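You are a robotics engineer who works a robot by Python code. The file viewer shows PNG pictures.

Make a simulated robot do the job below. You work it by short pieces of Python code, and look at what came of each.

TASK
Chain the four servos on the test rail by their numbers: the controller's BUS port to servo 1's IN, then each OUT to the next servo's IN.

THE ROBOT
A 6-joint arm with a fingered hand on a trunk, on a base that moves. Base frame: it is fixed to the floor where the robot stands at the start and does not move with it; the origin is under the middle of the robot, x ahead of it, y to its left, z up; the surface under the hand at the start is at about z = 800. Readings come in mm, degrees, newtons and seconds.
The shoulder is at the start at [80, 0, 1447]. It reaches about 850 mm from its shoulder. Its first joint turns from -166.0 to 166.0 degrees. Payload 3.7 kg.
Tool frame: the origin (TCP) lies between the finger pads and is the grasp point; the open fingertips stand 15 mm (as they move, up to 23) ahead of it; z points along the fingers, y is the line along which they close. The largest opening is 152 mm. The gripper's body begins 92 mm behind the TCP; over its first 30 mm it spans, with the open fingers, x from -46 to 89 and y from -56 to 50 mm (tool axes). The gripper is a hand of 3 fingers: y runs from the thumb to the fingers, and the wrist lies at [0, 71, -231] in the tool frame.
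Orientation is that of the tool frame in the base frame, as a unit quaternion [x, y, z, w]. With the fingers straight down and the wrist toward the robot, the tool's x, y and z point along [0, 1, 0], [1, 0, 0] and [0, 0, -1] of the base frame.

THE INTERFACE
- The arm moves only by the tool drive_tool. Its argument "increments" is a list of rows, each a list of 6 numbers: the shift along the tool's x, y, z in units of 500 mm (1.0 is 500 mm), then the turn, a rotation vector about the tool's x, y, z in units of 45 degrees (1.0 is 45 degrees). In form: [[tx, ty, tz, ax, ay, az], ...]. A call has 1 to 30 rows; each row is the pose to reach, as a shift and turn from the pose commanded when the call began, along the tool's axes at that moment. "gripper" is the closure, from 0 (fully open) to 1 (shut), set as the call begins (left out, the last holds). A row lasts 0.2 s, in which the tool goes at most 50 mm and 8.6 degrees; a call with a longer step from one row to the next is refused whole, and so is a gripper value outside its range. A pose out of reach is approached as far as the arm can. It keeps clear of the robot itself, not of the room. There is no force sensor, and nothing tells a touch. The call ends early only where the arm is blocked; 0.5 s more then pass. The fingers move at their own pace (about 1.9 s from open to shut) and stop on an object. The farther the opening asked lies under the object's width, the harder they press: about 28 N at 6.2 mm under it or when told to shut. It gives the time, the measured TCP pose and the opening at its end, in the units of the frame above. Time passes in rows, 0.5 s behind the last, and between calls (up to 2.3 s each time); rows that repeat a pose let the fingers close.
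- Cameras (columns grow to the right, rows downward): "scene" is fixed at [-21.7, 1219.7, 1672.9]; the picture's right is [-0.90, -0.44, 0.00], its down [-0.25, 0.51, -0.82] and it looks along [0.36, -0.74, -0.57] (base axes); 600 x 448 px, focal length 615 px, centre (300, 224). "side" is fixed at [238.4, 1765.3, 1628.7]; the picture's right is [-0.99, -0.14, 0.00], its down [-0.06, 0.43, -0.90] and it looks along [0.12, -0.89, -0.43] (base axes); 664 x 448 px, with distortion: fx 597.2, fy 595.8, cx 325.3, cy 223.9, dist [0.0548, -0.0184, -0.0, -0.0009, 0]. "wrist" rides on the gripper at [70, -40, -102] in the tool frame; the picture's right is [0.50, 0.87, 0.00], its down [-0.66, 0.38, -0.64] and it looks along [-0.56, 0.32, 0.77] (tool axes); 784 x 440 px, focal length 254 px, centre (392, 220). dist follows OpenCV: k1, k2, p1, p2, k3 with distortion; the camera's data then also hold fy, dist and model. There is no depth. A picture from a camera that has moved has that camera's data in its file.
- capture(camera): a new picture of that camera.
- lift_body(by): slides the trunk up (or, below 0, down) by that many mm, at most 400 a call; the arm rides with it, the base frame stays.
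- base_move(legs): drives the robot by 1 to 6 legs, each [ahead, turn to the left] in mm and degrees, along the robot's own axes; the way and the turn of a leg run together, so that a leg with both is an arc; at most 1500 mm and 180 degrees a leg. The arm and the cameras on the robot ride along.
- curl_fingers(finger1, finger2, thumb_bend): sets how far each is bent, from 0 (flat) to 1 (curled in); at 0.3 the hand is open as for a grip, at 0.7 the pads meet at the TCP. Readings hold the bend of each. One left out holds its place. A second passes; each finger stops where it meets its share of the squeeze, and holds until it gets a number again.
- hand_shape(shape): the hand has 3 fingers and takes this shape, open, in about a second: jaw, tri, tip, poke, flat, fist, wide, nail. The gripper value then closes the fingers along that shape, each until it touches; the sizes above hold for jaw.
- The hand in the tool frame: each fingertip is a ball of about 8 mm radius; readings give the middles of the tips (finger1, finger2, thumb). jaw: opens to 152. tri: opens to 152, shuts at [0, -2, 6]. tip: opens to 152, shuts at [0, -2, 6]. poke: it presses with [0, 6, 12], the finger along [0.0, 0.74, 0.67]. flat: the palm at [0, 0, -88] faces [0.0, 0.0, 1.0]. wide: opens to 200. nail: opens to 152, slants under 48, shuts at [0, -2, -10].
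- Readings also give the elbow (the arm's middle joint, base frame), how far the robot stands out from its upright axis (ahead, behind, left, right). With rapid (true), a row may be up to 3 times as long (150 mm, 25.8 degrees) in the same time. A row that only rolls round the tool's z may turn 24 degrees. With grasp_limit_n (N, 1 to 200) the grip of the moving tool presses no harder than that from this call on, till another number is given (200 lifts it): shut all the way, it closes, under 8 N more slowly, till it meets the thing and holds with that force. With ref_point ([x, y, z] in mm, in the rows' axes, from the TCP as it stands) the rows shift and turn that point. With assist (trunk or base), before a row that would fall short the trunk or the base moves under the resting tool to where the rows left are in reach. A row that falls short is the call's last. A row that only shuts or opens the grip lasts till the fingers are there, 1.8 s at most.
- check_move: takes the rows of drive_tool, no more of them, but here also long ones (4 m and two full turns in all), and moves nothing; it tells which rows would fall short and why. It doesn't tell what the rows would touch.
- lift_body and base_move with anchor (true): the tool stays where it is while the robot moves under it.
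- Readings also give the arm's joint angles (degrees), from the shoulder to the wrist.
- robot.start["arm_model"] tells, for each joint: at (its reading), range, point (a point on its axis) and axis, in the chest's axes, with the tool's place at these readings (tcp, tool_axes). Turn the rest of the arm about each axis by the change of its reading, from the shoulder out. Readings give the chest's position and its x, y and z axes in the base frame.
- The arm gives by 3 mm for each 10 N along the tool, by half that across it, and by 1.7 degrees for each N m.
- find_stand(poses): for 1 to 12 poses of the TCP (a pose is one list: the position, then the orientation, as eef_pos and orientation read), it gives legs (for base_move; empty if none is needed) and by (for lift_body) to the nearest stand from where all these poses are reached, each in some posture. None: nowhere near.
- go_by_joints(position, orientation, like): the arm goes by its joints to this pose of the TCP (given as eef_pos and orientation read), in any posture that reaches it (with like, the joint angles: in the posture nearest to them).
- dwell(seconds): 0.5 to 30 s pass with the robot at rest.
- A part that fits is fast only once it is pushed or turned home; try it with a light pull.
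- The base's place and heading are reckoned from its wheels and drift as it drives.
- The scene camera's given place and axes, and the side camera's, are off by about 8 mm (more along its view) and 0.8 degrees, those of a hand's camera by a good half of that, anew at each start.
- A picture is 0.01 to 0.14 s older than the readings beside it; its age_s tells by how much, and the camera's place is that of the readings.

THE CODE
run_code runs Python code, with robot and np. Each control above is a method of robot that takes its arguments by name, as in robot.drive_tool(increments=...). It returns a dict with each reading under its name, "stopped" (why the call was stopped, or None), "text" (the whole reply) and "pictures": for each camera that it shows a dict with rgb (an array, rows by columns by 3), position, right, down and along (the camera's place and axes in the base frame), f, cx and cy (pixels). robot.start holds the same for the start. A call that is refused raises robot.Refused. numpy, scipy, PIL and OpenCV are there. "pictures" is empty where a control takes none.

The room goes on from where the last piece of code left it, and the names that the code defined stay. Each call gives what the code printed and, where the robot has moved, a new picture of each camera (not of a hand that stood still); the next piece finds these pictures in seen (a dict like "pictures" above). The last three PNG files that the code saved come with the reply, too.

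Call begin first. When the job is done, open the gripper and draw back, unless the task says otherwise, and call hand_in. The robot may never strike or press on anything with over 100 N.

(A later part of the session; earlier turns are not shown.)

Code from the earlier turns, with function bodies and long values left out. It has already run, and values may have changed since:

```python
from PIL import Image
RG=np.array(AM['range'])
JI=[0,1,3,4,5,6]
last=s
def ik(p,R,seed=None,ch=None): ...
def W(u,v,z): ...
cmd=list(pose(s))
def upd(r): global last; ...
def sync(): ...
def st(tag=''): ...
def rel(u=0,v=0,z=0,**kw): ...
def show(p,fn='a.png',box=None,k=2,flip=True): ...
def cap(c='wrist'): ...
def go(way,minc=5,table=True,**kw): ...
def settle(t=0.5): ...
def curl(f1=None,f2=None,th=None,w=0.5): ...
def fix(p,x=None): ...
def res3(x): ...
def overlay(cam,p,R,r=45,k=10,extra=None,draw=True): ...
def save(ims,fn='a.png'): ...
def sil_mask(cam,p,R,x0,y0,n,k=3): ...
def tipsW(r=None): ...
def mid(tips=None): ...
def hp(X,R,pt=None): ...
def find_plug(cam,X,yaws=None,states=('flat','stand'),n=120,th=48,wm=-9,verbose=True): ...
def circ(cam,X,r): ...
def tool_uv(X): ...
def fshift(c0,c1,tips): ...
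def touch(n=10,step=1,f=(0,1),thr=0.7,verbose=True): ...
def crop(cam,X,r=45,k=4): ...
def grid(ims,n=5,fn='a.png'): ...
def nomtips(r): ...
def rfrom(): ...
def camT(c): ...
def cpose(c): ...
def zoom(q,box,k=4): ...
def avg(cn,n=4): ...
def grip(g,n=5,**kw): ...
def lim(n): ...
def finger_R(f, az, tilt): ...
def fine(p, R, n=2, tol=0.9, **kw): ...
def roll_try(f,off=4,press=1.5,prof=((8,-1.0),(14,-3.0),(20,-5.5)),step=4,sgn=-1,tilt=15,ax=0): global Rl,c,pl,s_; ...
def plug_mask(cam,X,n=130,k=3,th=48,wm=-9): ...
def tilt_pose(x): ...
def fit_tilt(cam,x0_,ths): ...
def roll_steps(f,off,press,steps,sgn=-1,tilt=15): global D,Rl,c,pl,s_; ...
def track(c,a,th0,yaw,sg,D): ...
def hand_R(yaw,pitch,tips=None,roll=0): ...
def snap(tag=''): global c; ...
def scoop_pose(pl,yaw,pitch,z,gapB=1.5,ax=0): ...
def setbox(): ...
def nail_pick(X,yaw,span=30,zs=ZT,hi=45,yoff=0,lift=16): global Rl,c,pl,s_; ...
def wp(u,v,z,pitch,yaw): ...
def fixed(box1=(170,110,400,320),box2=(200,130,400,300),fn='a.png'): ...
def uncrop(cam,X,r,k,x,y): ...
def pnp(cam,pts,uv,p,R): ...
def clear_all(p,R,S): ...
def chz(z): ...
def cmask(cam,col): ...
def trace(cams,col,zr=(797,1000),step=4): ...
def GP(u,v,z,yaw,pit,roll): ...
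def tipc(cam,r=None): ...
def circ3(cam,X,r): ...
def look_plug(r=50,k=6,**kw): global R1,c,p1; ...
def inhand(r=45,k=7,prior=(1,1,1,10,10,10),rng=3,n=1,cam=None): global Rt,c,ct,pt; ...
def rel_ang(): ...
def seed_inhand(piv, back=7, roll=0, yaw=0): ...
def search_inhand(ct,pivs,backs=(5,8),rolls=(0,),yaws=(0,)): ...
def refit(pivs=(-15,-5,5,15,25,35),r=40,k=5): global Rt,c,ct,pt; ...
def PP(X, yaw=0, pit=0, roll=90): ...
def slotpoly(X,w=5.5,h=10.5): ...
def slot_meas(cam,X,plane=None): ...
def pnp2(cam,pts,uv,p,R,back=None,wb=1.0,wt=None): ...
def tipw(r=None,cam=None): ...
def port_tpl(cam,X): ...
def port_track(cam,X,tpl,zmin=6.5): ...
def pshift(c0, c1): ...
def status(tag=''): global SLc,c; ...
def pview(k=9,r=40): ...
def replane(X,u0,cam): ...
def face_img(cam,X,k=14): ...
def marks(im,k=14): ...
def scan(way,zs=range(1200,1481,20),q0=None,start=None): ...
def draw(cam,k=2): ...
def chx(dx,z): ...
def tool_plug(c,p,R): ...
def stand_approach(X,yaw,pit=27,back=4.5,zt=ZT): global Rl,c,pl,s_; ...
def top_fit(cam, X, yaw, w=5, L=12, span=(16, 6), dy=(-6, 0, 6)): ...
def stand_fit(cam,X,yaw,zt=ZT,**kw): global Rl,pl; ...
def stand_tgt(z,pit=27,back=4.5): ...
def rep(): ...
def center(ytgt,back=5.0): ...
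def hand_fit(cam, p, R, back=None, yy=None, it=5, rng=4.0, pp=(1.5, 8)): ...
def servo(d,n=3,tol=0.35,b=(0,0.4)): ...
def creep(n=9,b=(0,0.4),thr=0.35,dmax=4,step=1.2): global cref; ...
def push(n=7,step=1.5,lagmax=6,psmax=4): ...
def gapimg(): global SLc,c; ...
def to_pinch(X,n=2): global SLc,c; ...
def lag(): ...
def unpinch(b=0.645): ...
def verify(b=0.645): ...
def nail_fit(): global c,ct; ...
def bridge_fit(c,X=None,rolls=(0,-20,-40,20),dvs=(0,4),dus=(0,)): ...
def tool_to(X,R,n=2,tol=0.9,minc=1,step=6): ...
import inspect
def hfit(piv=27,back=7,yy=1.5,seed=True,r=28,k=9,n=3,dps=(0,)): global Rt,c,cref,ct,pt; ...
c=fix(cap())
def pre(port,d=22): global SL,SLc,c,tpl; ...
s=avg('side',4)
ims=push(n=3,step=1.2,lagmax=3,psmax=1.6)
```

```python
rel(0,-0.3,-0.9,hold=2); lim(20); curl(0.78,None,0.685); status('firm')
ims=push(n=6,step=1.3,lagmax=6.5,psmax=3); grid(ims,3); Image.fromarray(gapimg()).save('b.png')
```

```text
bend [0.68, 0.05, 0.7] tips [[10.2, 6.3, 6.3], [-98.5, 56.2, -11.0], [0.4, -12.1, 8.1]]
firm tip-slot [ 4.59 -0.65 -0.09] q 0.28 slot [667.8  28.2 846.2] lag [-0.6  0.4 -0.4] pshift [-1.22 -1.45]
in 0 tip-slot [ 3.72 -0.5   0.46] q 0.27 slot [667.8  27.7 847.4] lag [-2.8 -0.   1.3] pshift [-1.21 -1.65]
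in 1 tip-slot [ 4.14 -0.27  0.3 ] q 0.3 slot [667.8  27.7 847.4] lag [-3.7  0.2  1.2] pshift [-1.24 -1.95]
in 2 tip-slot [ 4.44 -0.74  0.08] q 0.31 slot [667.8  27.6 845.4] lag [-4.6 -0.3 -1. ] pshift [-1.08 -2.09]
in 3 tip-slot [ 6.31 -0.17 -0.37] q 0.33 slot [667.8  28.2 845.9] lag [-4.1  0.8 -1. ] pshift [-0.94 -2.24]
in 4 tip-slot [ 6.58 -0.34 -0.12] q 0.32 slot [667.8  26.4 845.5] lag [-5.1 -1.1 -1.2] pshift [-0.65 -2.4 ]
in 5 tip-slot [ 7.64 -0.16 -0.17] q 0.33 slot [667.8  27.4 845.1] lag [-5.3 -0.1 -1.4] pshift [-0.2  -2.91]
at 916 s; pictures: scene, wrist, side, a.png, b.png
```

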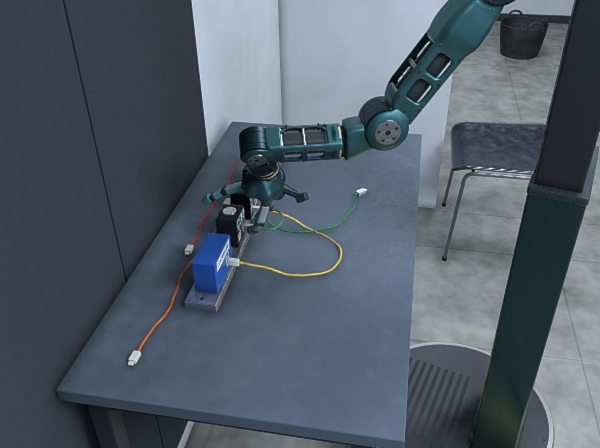

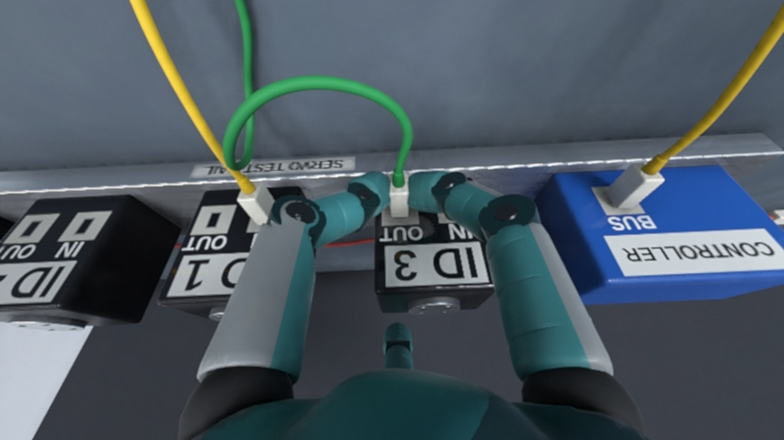

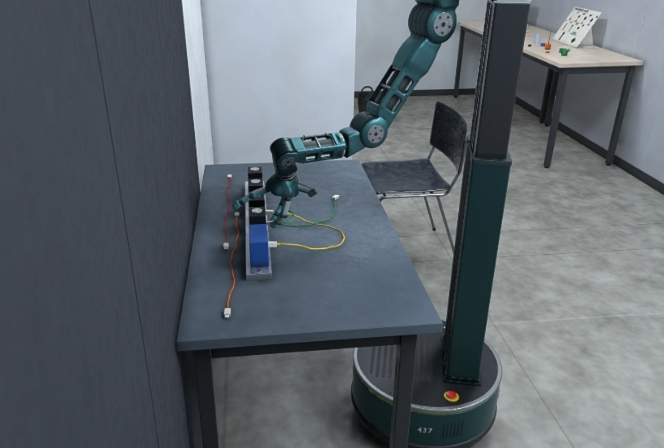

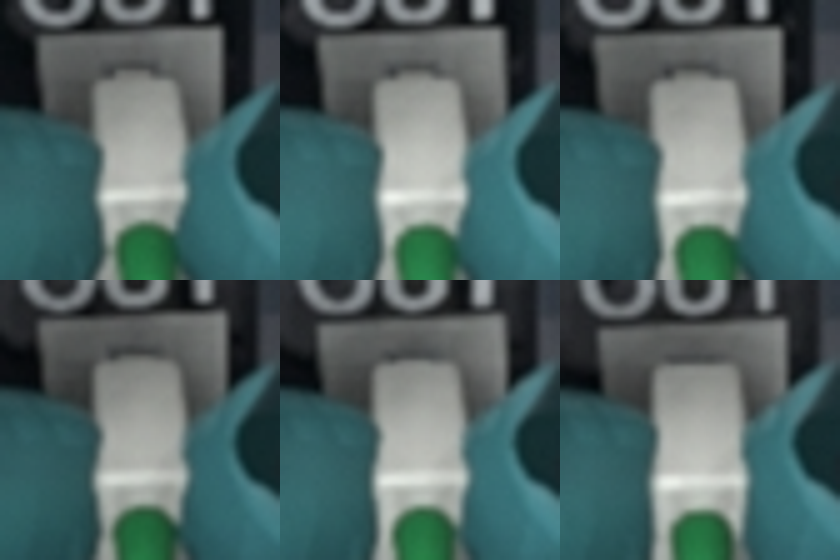

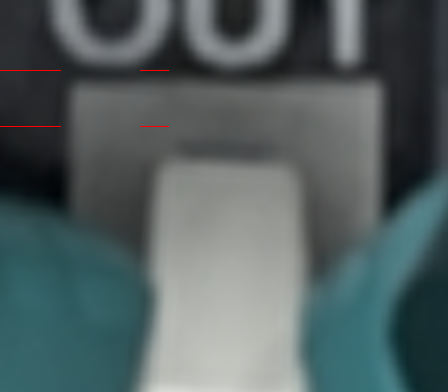

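```python
cref=c; ims=[]
for i in range(3):
    push(n=1,step=1.3); ims.append(gapimg())
    if np.linalg.norm(pshift(cref,c))>2.5 or lag()[0]<-8.5: break
save(ims)
```

```text
in 0 tip-slot [14.48 -0.03 -0.89] q 0.46 slot [667.8  27.5 846.4] lag [ 0.2  0.2 -1.1] pshift [0.43 0.05]
in 0 tip-slot [14.55 -0.17 -0.83] q 0.45 slot [667.8  27.4 846.4] lag [-1.1  0.  -1.1] pshift [0.66 0.19]
in 0 tip-slot [14.66 -0.03 -0.98] q 0.46 slot [667.8  27.5 846.3] lag [-2.3  0.2 -1.3] pshift [ 0.56 -0.03]
at 918 s; pictures: scene, wrist, side, a.png
```

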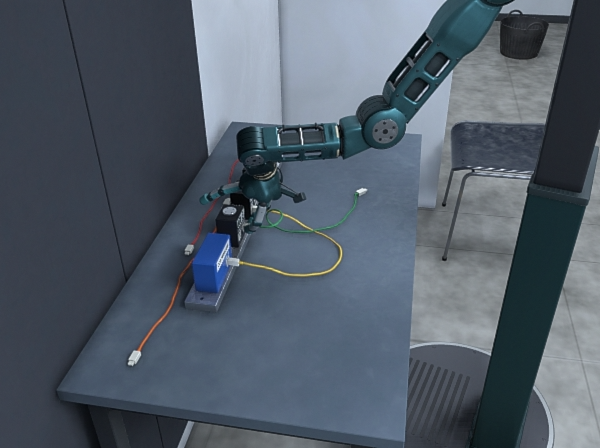

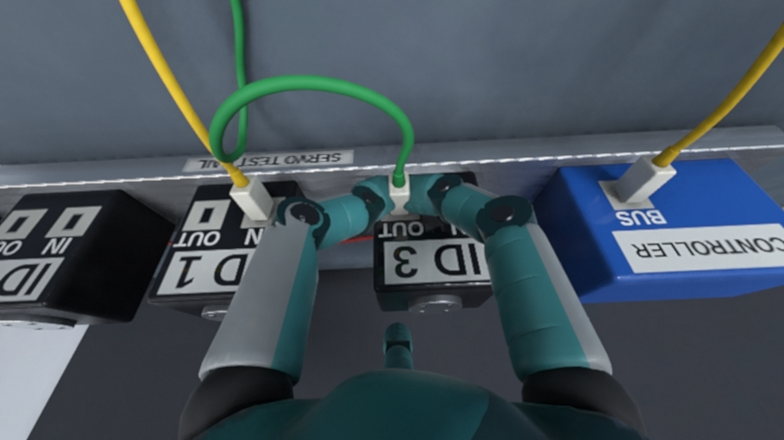

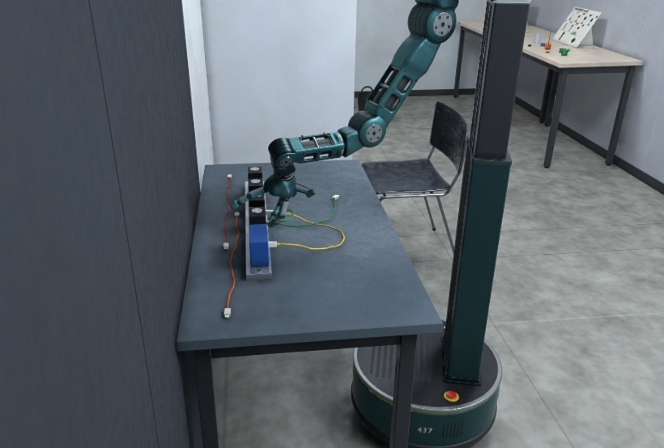

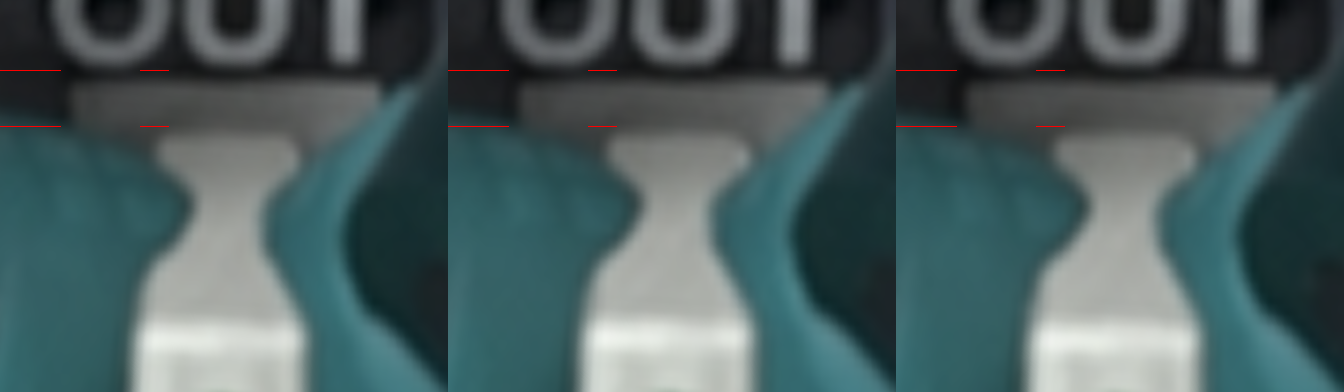

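```python
rel(-2.3,hold=2); unpinch(); i0=gapimg(); ims=verify(); grid([i0]+ims,3)
```

```text
bend [0.67, 0.0, 0.66] tips [[12.8, 7.4, 5.1], [-99.6, 57.3, -12.6], [-0.2, -14.6, 6.1]]
bend [0.64, 0.0, 0.64] tips [[17.2, 10.3, 6.4], [-99.6, 57.3, -12.6], [-0.2, -19.9, 5.8]]
to_pinch [-4.9  1.5 -3.2] 0.33
to_pinch [ 1.7  0.2 -0.1] 0.27
bend [0.66, 0.0, 0.66] tips [[14.2, 7.1, 5.8], [-99.6, 57.3, -12.6], [0.3, -16.4, 7.3]]
bend [0.66, 0.0, 0.68] tips [[12.2, 7.2, 8.2], [-99.6, 57.3, -12.6], [-0.4, -13.4, 6.1]]
pull lag [ 1.5  0.5 -1.1] 8.4
bend [0.7, 0.0, 0.68] tips [[7.8, 4.8, 6.9], [-99.6, 57.3, -12.6], [0.2, -16.4, 9.5]]
push lag [-6.   0.2 -1. ]
bend [0.66, 0.0, 0.66] tips [[13.1, 6.3, 7.3], [-99.6, 57.3, -12.6], [0.1, -17.5, 5.9]]
bend [0.64, 0.0, 0.64] tips [[17.4, 10.3, 6.0], [-99.6, 57.3, -12.6], [0.4, -19.0, 5.9]]
at 934 s; pictures: scene, wrist, side, a.png
```

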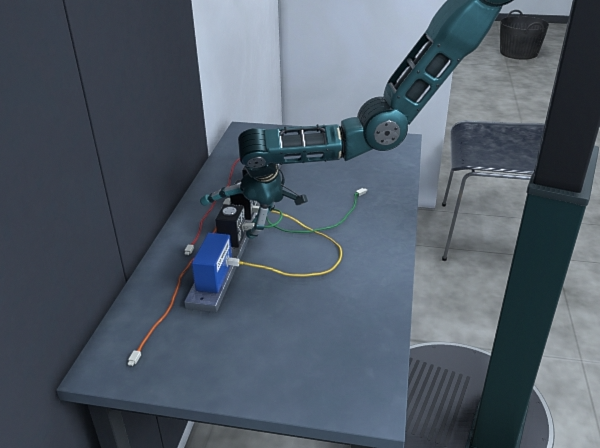

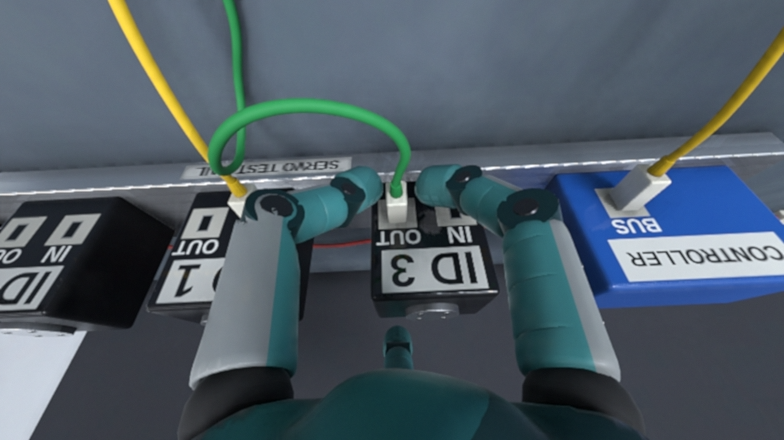

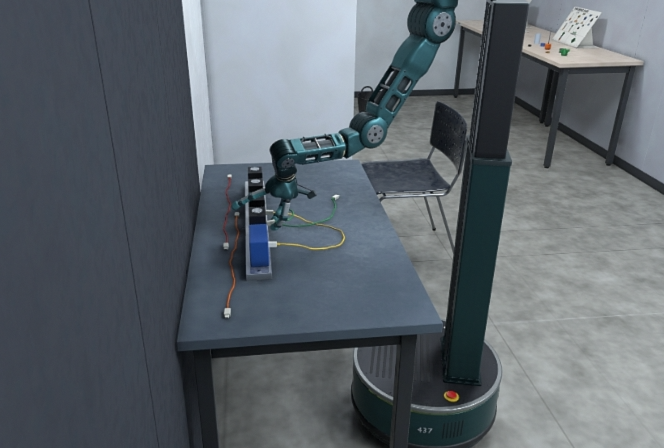

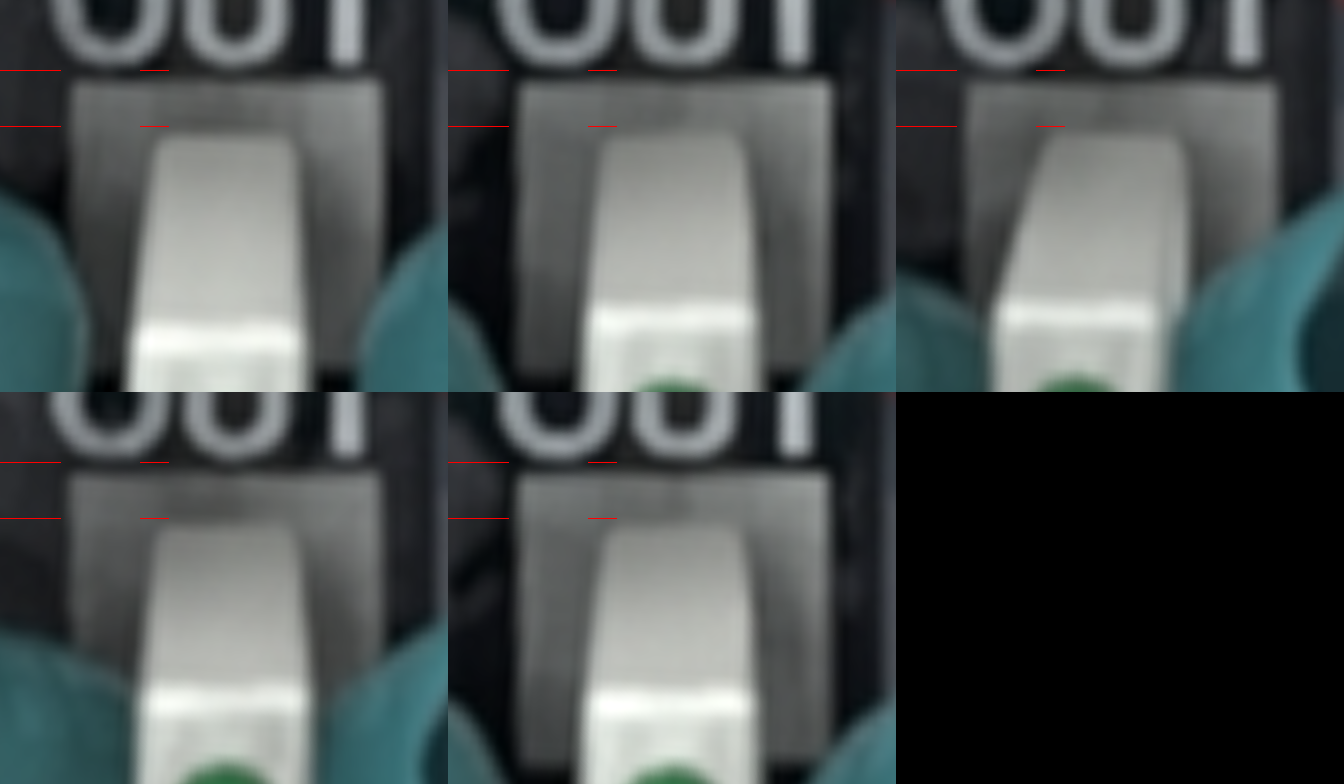

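```python
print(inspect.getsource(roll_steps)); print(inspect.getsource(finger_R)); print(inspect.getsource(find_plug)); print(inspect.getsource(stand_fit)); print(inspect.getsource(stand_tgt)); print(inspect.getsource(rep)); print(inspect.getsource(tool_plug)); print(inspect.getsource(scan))
go([(cmd[0]+W(-3,0,25),cmd[1]),(cmd[0]+W(-20,0,70),cmd[1])],minc=3,step=10); lim(200); curl(0.6,None,0.6,w=0)
go([GP(560,-40,930,0,22,0)]); settle(); c=fix(cap()); show(c)
```

```text
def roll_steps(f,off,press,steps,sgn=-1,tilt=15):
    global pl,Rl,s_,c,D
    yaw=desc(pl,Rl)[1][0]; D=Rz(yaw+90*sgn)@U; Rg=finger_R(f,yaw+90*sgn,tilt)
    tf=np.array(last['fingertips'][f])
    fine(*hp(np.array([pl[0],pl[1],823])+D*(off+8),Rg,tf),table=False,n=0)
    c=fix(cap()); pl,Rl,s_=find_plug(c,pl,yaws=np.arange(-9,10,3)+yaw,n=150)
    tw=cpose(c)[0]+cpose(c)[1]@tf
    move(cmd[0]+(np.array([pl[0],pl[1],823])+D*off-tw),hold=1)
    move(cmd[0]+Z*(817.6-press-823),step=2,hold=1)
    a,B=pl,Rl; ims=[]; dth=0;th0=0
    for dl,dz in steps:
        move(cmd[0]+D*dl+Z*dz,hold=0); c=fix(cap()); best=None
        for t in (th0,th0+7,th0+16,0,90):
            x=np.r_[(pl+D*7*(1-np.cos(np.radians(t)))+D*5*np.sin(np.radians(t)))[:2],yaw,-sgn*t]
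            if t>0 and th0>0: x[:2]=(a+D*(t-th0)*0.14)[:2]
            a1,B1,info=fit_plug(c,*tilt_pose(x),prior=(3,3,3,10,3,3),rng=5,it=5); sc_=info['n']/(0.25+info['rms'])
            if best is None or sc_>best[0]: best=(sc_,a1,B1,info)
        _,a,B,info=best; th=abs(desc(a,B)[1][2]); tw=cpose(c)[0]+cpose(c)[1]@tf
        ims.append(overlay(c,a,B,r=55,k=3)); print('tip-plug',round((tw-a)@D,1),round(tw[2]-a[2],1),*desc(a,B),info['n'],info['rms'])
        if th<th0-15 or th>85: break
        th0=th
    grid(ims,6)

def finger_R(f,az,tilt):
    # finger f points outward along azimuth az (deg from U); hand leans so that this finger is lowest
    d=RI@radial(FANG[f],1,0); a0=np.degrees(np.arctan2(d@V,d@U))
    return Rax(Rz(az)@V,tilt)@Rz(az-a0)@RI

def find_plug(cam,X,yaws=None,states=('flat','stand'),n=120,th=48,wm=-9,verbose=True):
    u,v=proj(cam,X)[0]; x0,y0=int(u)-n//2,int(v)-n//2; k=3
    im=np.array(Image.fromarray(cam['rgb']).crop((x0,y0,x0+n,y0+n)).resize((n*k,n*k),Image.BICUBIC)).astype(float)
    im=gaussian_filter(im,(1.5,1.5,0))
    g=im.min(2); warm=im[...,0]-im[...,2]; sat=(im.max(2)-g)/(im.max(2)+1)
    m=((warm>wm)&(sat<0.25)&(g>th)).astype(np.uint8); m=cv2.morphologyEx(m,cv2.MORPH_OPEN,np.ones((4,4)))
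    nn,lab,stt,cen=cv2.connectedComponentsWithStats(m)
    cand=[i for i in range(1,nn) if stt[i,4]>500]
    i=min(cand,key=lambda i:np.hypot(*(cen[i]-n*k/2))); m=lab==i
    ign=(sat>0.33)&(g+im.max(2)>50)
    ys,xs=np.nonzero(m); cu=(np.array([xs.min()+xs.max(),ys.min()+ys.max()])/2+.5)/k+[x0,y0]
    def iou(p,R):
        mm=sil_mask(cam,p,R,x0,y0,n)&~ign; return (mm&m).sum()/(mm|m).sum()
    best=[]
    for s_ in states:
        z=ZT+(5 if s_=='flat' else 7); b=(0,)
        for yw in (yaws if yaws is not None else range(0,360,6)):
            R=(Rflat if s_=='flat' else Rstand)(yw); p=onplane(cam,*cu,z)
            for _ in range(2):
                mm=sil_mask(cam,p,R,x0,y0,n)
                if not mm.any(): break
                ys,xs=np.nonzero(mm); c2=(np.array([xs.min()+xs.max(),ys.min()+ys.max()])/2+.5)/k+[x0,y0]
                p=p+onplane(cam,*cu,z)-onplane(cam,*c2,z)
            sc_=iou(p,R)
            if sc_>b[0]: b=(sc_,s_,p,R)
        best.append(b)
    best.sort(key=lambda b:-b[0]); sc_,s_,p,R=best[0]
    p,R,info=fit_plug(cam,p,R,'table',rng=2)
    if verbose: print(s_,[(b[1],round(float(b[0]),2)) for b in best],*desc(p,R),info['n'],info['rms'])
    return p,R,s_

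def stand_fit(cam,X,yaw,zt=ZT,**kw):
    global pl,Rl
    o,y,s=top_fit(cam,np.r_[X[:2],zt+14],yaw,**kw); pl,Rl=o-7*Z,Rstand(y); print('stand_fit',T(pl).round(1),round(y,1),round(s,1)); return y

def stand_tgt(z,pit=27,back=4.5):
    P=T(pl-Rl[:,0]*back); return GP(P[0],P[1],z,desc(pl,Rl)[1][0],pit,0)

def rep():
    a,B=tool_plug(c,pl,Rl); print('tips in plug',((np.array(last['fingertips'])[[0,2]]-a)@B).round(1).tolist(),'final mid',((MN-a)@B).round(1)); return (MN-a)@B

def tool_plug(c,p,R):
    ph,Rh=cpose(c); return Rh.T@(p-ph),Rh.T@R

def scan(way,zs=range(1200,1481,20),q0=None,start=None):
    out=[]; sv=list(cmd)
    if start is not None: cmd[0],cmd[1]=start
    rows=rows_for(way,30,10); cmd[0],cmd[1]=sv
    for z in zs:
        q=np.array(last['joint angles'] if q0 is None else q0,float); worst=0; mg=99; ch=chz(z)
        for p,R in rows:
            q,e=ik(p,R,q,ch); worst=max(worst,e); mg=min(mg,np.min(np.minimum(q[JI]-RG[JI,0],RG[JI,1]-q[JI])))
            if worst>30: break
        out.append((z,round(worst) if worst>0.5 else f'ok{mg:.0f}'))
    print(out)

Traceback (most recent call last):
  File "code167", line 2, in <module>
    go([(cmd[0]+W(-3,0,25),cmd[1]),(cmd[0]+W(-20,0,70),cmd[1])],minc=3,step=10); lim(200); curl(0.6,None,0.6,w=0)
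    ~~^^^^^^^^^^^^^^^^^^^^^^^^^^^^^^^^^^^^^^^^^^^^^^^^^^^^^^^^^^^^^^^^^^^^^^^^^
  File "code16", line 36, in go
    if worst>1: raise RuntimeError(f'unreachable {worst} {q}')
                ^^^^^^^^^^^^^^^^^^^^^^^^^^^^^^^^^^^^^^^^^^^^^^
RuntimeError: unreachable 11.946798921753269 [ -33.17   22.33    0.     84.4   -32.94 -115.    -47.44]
at 934 s; pictures: none, as the robot has not moved
```

```python
print(last['chest'] if 'chest' in last else [k for k in last])
rel(-3,0,0,hold=1)
upd(robot.lift_body(by=65)); settle(); sync(); st()
lim(200); curl(0.6,None,0.6,w=0)
way=[GP(560,-40,915,0,26,0)]; scan(way,range(1380,1521,20))
```

```text
['stopped', 'text', 'time_s', 'eef_pos', 'orientation', 'opening', 'shape', 'bend', 'fingertips', 'joint angles', 'elbow', 'trunk travel left (down, up)', 'robot x, y, heading', 'stands out', 'chest position', 'chest axes', 'pictures']
 t 936.4 T [652.18  27.88 918.8 ] err [0. 0. 0.] rerr [0. 0. 0.] open 18.9 q [ -33.    26.6    0.    63.3  -29.5 -102.8  -38.1] chest [113.6, -0.1, 1475.2]
bend [0.6, 0.0, 0.6] tips [[24.5, 14.0, 6.1], [-99.6, 57.3, -12.6], [0.5, -27.6, 6.1]]
[(1380, 20), (1400, 10), (1420, 'ok0'), (1440, 'ok4'), (1460, 'ok7'), (1480, 'ok11'), (1500, 'ok15'), (1520, 'ok18')]
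at 938 s; pictures: scene, wrist, side
```

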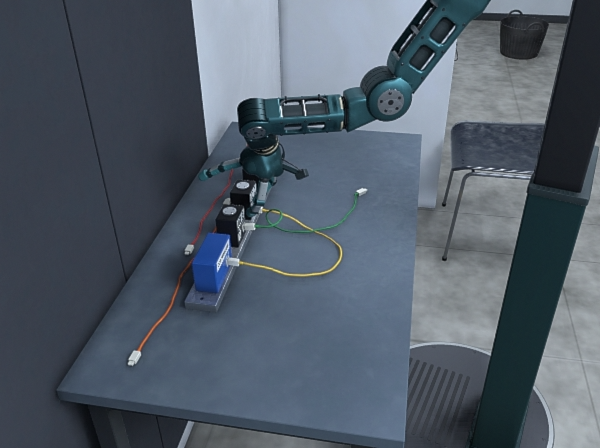

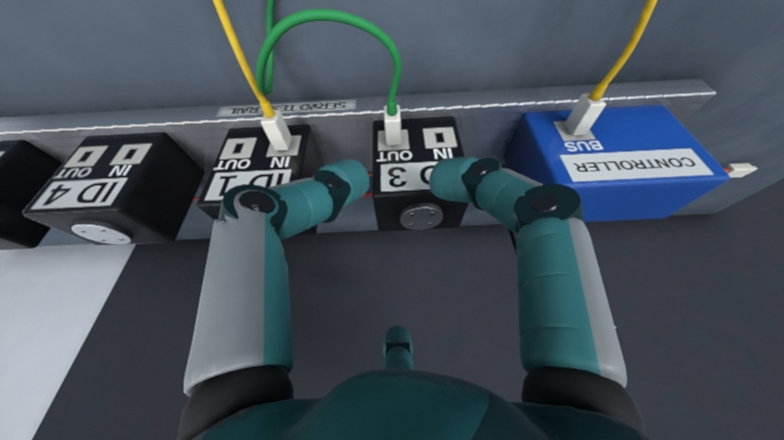

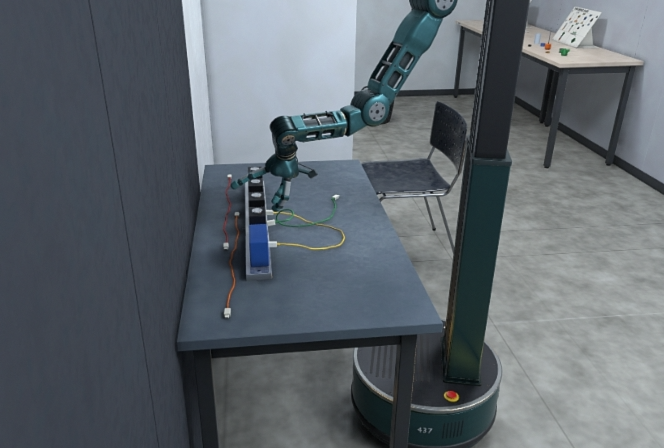

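```python
go([GP(590,-30,925,0,24,0),GP(490,-130,925,0,10,0)]); settle(); c=fix(cap()); show(c,flip=True)
pl,Rl,s_=find_plug(c,W(450,-205,804)); Image.fromarray(overlay(c,pl,Rl,r=40,k=8)).save('b.png')
```

```text
stand [('stand', 0.51), ('flat', 0.42)] [ 431.29 -250.78  805.8 ] [89.95  0.   90.  ] 2 0.0
at 941 s; pictures: scene, wrist, side, a.png, b.png
```

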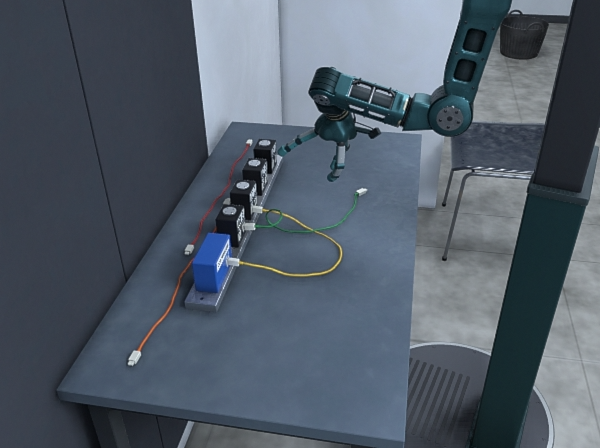

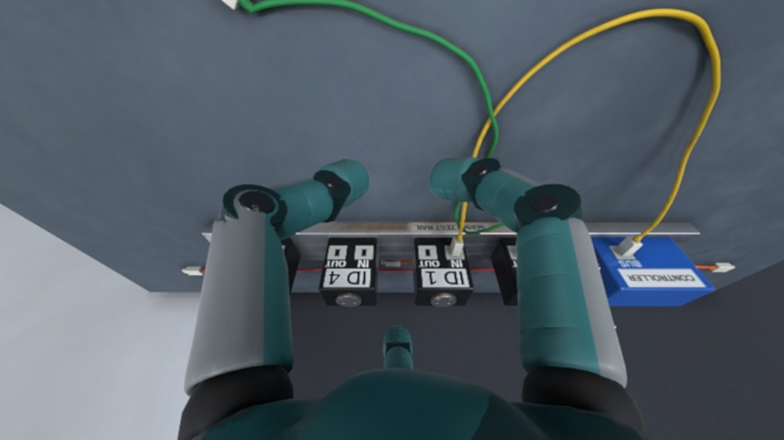

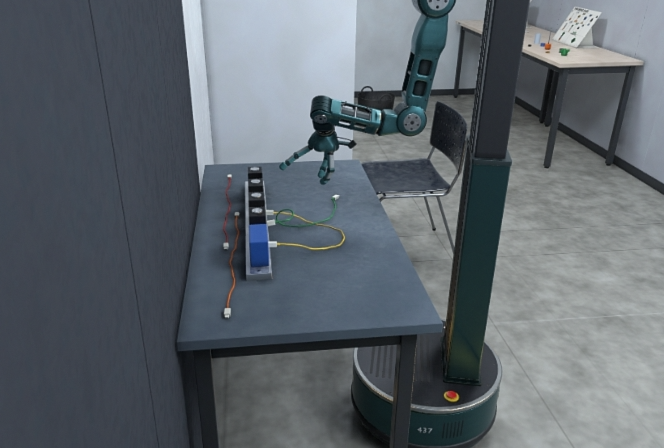

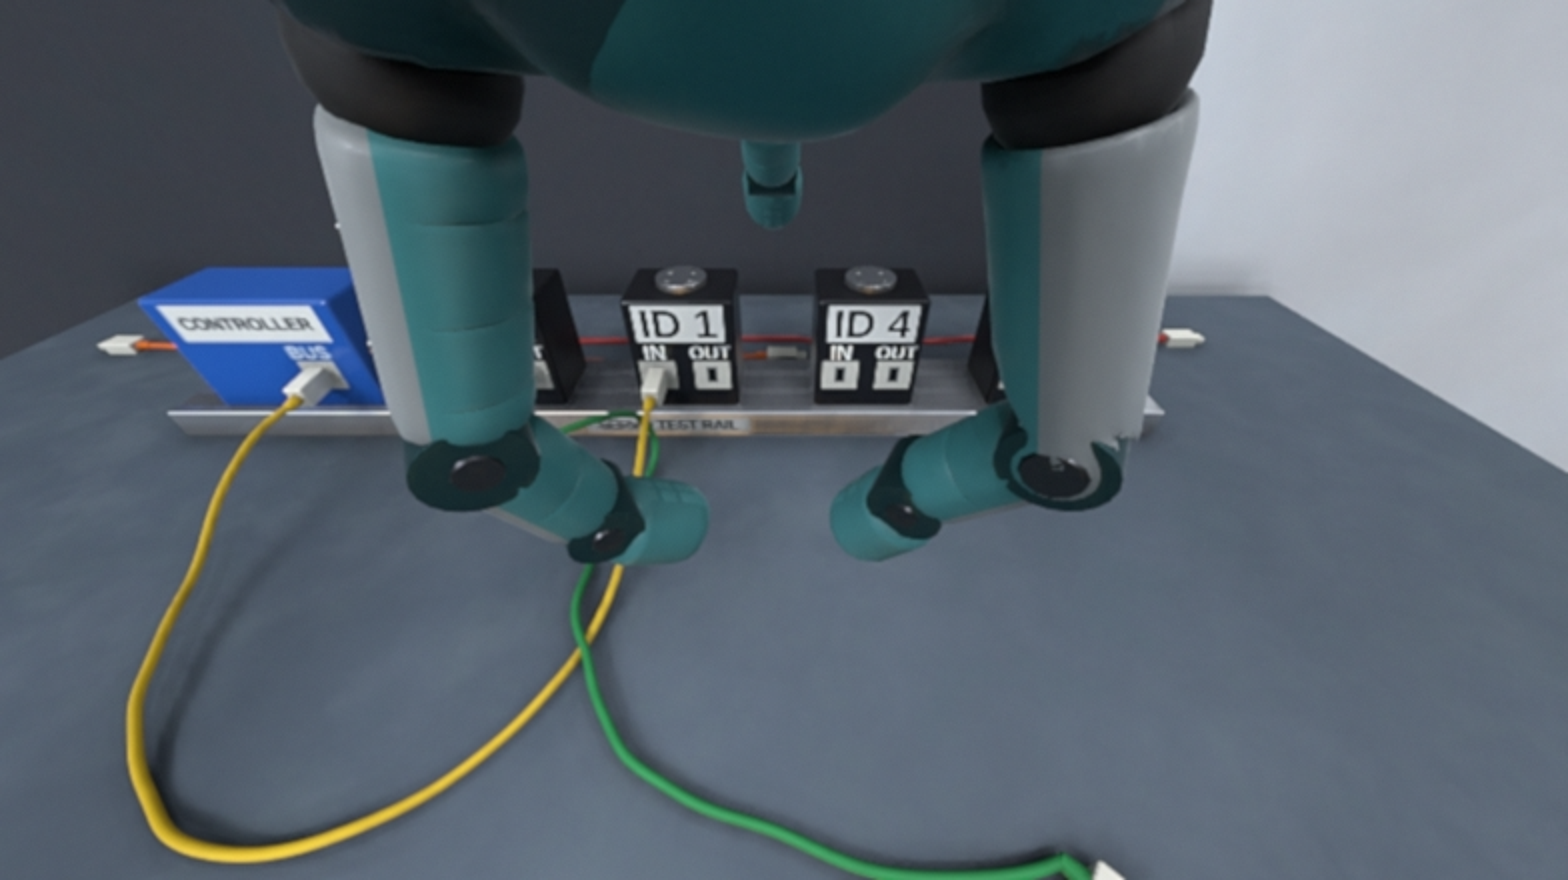

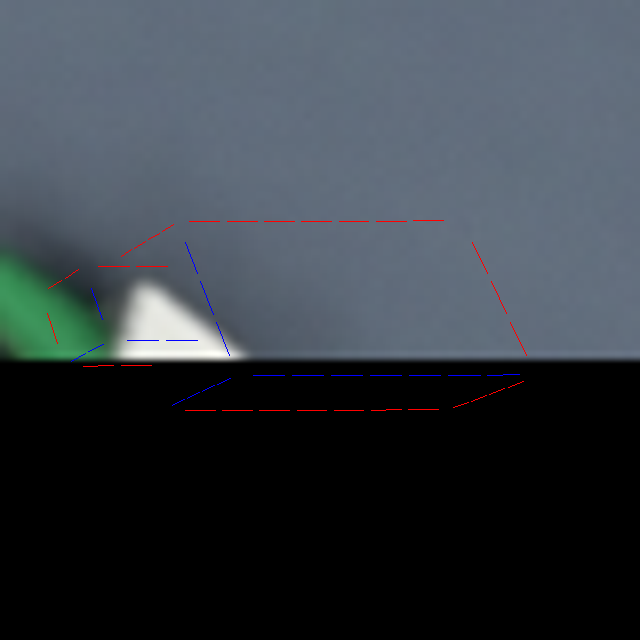

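```python
way=[GP(440,-235,900,-30,-8,0)]; scan(way,range(1380,1521,20))
go(way); settle(); c=fix(cap()); show(c,flip=True)
pl,Rl,s_=find_plug(c,W(420,-245,804)); Image.fromarray(overlay(c,pl,Rl,r=40,k=8)).save('b.png'); st()
```

```text
[(1380, 42), (1400, 32), (1420, 30), (1440, 33), (1460, 26), (1480, 12), (1500, 'ok1'), (1520, 'ok5')]
Traceback (most recent call last):
  File "code170", line 2, in <module>
    go(way); settle(); c=fix(cap()); show(c,flip=True)
    ~~^^^^^
  File "code16", line 36, in go
    if worst>1: raise RuntimeError(f'unreachable {worst} {q}')
                ^^^^^^^^^^^^^^^^^^^^^^^^^^^^^^^^^^^^^^^^^^^^^^
RuntimeError: unreachable 15.467971426561713 [  10.97   14.93    0.     75.22  -36.19 -115.    -69.08]
at 941 s; pictures: none, as the robot has not moved
```

```python
way=[GP(430,-235,890,-45,6,0)]; scan(way,range(1380,1521,20))
for yw in (-100,-120,-135):
    print(yw); scan([wp(425,-245,840,0,yw),wp(425,-245,803,0,yw)],range(1300,1521,30))
```

```text
[(1380, 40), (1400, 30), (1420, 32), (1440, 31), (1460, 20), (1480, 8), (1500, 'ok1'), (1520, 'ok5')]
-100
[(1300, 81), (1330, 67), (1360, 52), (1390, 38), (1420, 32), (1450, 35), (1480, 20), (1510, 6)]
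-120
[(1300, 82), (1330, 68), (1360, 53), (1390, 39), (1420, 34), (1450, 33), (1480, 27), (1510, 4)]
-135
[(1300, 83), (1330, 68), (1360, 54), (1390, 40), (1420, 35), (1450, 36), (1480, 31), (1510, 8)]
at 941 s; pictures: none, as the robot has not moved
```

```python
st()
def okp(ps,zs=range(1280,1541,20),q0=None,show=False):
    out=[]
    for z in zs:
        ch=chz(z); mg=99; worst=0; q=np.array(last['joint angles'] if q0 is None else q0,float)
        for j,(p,R) in enumerate(ps):
            for k in range(3 if j==0 else 1): q,e=ik(p,R,q,ch)
            worst=max(worst,e); mg=min(mg,np.min(np.minimum(q[JI]-RG[JI,0],RG[JI,1]-q[JI])))
        out.append((z,round(worst) if worst>0.5 else f'ok{mg:.0f}'))
        if show: print(z,q.round(0))
    print(out)
okp([GP(430,-235,880,-45,6,0)])
for yw in (-100,-120,-135):
    print(yw); okp([wp(425,-245,840,0,yw),wp(425,-245,803,0,yw)])
print('stand picks')
for u,v,yw in ((425,-245,-135),(425,-245,-110),(425,-245,-90),(470,-260,-90),(500,-260,-70)):
    print(u,v,yw); okp([GP(u,v,840,yw,27,0),GP(u,v,808,yw,27,0)])
```

```text
t 940.8 T [ 494.74 -128.21  932.3 ] err [-1.6   1.79  0.09] rerr [-0.02  0.17  0.02] open 32.6 q [ -12.5    1.2    0.   103.1  -37.2 -110.6  -71.4] chest [113.5, -0.3, 1475.2]
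[(1280, 105), (1300, 96), (1320, 87), (1340, 77), (1360, 67), (1380, 57), (1400, 47), (1420, 37), (1440, 26), (1460, 14), (1480, 2), (1500, 'ok3'), (1520, 'ok8'), (1540, 'ok12')]
-100
[(1280, 141), (1300, 131), (1320, 121), (1340, 110), (1360, 98), (1380, 85), (1400, 72), (1420, 54), (1440, 38), (1460, 20), (1480, 2), (1500, 'ok0'), (1520, 11), (1540, 23)]
-120
[(1280, 134), (1300, 124), (1320, 114), (1340, 103), (1360, 92), (1380, 79), (1400, 66), (1420, 51), (1440, 35), (1460, 17), (1480, 'ok0'), (1500, 'ok6'), (1520, 9), (1540, 21)]
-135
[(1280, 120), (1300, 110), (1320, 100), (1340, 89), (1360, 78), (1380, 66), (1400, 54), (1420, 40), (1440, 25), (1460, 9), (1480, 'ok2'), (1500, 'ok8'), (1520, 5), (1540, 17)]
stand picks
425 -245 -135
[(1280, 130), (1300, 118), (1320, 107), (1340, 94), (1360, 81), (1380, 67), (1400, 52), (1420, 36), (1440, 19), (1460, 2), (1480, 'ok5'), (1500, 'ok10'), (1520, 5), (1540, 17)]
425 -245 -110
[(1280, 120), (1300, 110), (1320, 100), (1340, 89), (1360, 78), (1380, 66), (1400, 53), (1420, 40), (1440, 25), (1460, 9), (1480, 'ok2'), (1500, 'ok7'), (1520, 'ok13'), (1540, 5)]
425 -245 -90
[(1280, 100), (1300, 91), (1320, 82), (1340, 72), (1360, 62), (1380, 52), (1400, 40), (1420, 28), (1440, 16), (1460, 2), (1480, 'ok4'), (1500, 'ok9'), (1520, 'ok14'), (1540, 'ok14')]
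470 -260 -90
[(1280, 102), (1300, 92), (1320, 82), (1340, 72), (1360, 61), (1380, 49), (1400, 36), (1420, 23), (1440, 8), (1460, 'ok2'), (1480, 'ok7'), (1500, 'ok13'), (1520, 2), (1540, 14)]
500 -260 -70
[(1280, 77), (1300, 67), (1320, 58), (1340, 48), (1360, 37), (1380, 26), (1400, 14), (1420, 1), (1440, 'ok4'), (1460, 'ok8'), (1480, 'ok13'), (1500, 'ok18'), (1520, 'ok0'), (1540, 13)]
at 941 s; pictures: none, as the robot has not moved
```

```python
upd(robot.lift_body(by=1500-last['chest position'][2])); settle(); sync()
go([GP(440,-215,915,-25,10,0),GP(430,-235,875,-50,6,0)]); settle(); c=fix(cap()); show(c,flip=True)
pl,Rl,s_=find_plug(c,W(420,-245,804)); Image.fromarray(overlay(c,pl,Rl,r=40,k=8)).save('b.png'); st()
```

```text
Traceback (most recent call last):
  File "code173", line 2, in <module>
    go([GP(440,-215,915,-25,10,0),GP(430,-235,875,-50,6,0)]); settle(); c=fix(cap()); show(c,flip=True)
    ~~^^^^^^^^^^^^^^^^^^^^^^^^^^^^^^^^^^^^^^^^^^^^^^^^^^^^^^
  File "code16", line 36, in go
    if worst>1: raise RuntimeError(f'unreachable {worst} {q}')
                ^^^^^^^^^^^^^^^^^^^^^^^^^^^^^^^^^^^^^^^^^^^^^^
RuntimeError: unreachable 5.236269180780886 [  12.5     6.89    0.     83.67  -28.15 -115.    -43.02]
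at 942 s; pictures: scene, wrist, side
```

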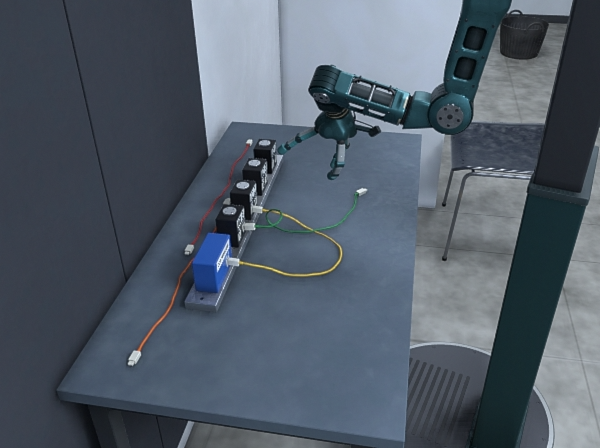

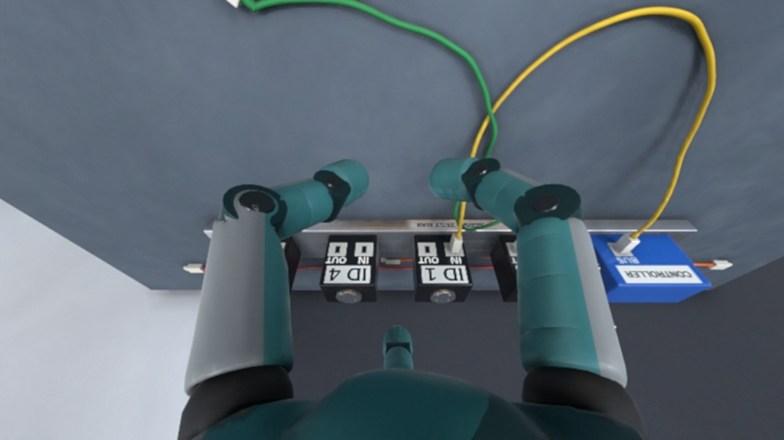

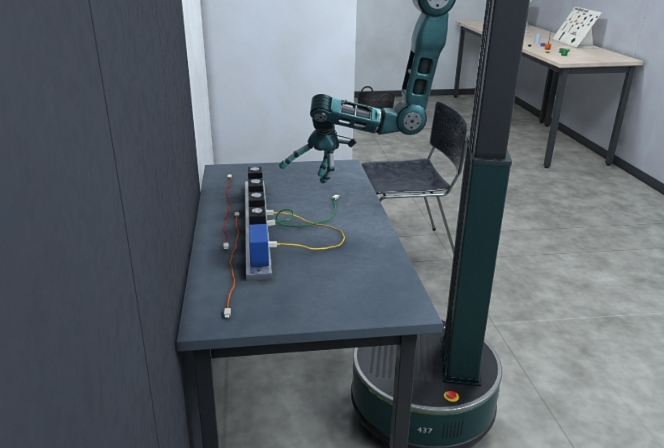

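```python
st(); print(last['trunk travel left (down, up)'],last['robot x, y, heading'],last['stands out'])
```

```text
t 942.0 T [ 494.84 -128.24  937.3 ] err [0. 0. 0.] rerr [0. 0. 0.] open 32.6 q [ -12.6    1.2    0.   103.2  -37.2 -110.7  -71.5] chest [113.3, 0.8, 1479.0]
[-840.0, 0.0] [113.3, -1.9, -0.2] [519.0, 268.0, 304.0, 304.0]
at 942 s; pictures: none, as the robot has not moved
```

```python
upd(robot.base_move(legs=[[-90,0]])); settle(); sync(); st(); print(last['robot x, y, heading'])
okp([GP(430,-235,875,-50,6,0)],range(1340,1481,20))
okp([wp(425,-245,840,0,-135),wp(425,-245,803,0,-135)],range(1340,1481,20))
okp([GP(425,-245,840,-135,27,0),GP(425,-245,808,-135,27,0)],range(1340,1481,20))
go([GP(430,-215,910,-25,10,0),GP(430,-235,875,-50,6,0)]); settle(); c=fix(cap()); show(c,flip=True)
pl,Rl,s_=find_plug(c,W(420,-245,804)); Image.fromarray(overlay(c,pl,Rl,r=40,k=8)).save('b.png'); st()
```

```text
t 944.2 T [ 407.28 -104.17  937.5 ] err [0. 0. 0.] rerr [0. 0. 0.] open 32.6 q [ -12.6    1.3    0.   103.2  -37.2 -110.7  -71.5] chest [21.6, 0.7, 1478.8]
[24.0, 2.5, -0.2]
[(1340, 78), (1360, 67), (1380, 55), (1400, 42), (1420, 28), (1440, 13), (1460, 'ok1'), (1480, 'ok5')]
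[(1340, 53), (1360, 43), (1380, 31), (1400, 16), (1420, 'ok0'), (1440, 1), (1460, 11), (1480, 21)]
[(1340, 40), (1360, 31), (1380, 19), (1400, 6), (1420, 'ok1'), (1440, 8), (1460, 17), (1480, 27)]
flat [('flat', 0.96), ('stand', 0.87)] [ 419.87 -239.9   803.8 ] [-131.63    0.      0.  ] 43 0.23
 t 947.4 T [ 434.21 -240.08  879.8 ] err [-0.18  0.16 -1.95] rerr [ 0.03  0.02 -0.04] open 32.6 q [   9.6   25.     0.    56.9  -25.4 -109.6  -35.7] chest [22.8, 0.0, 1479.2]
at 947 s; pictures: scene, wrist, side, a.png, b.png
```

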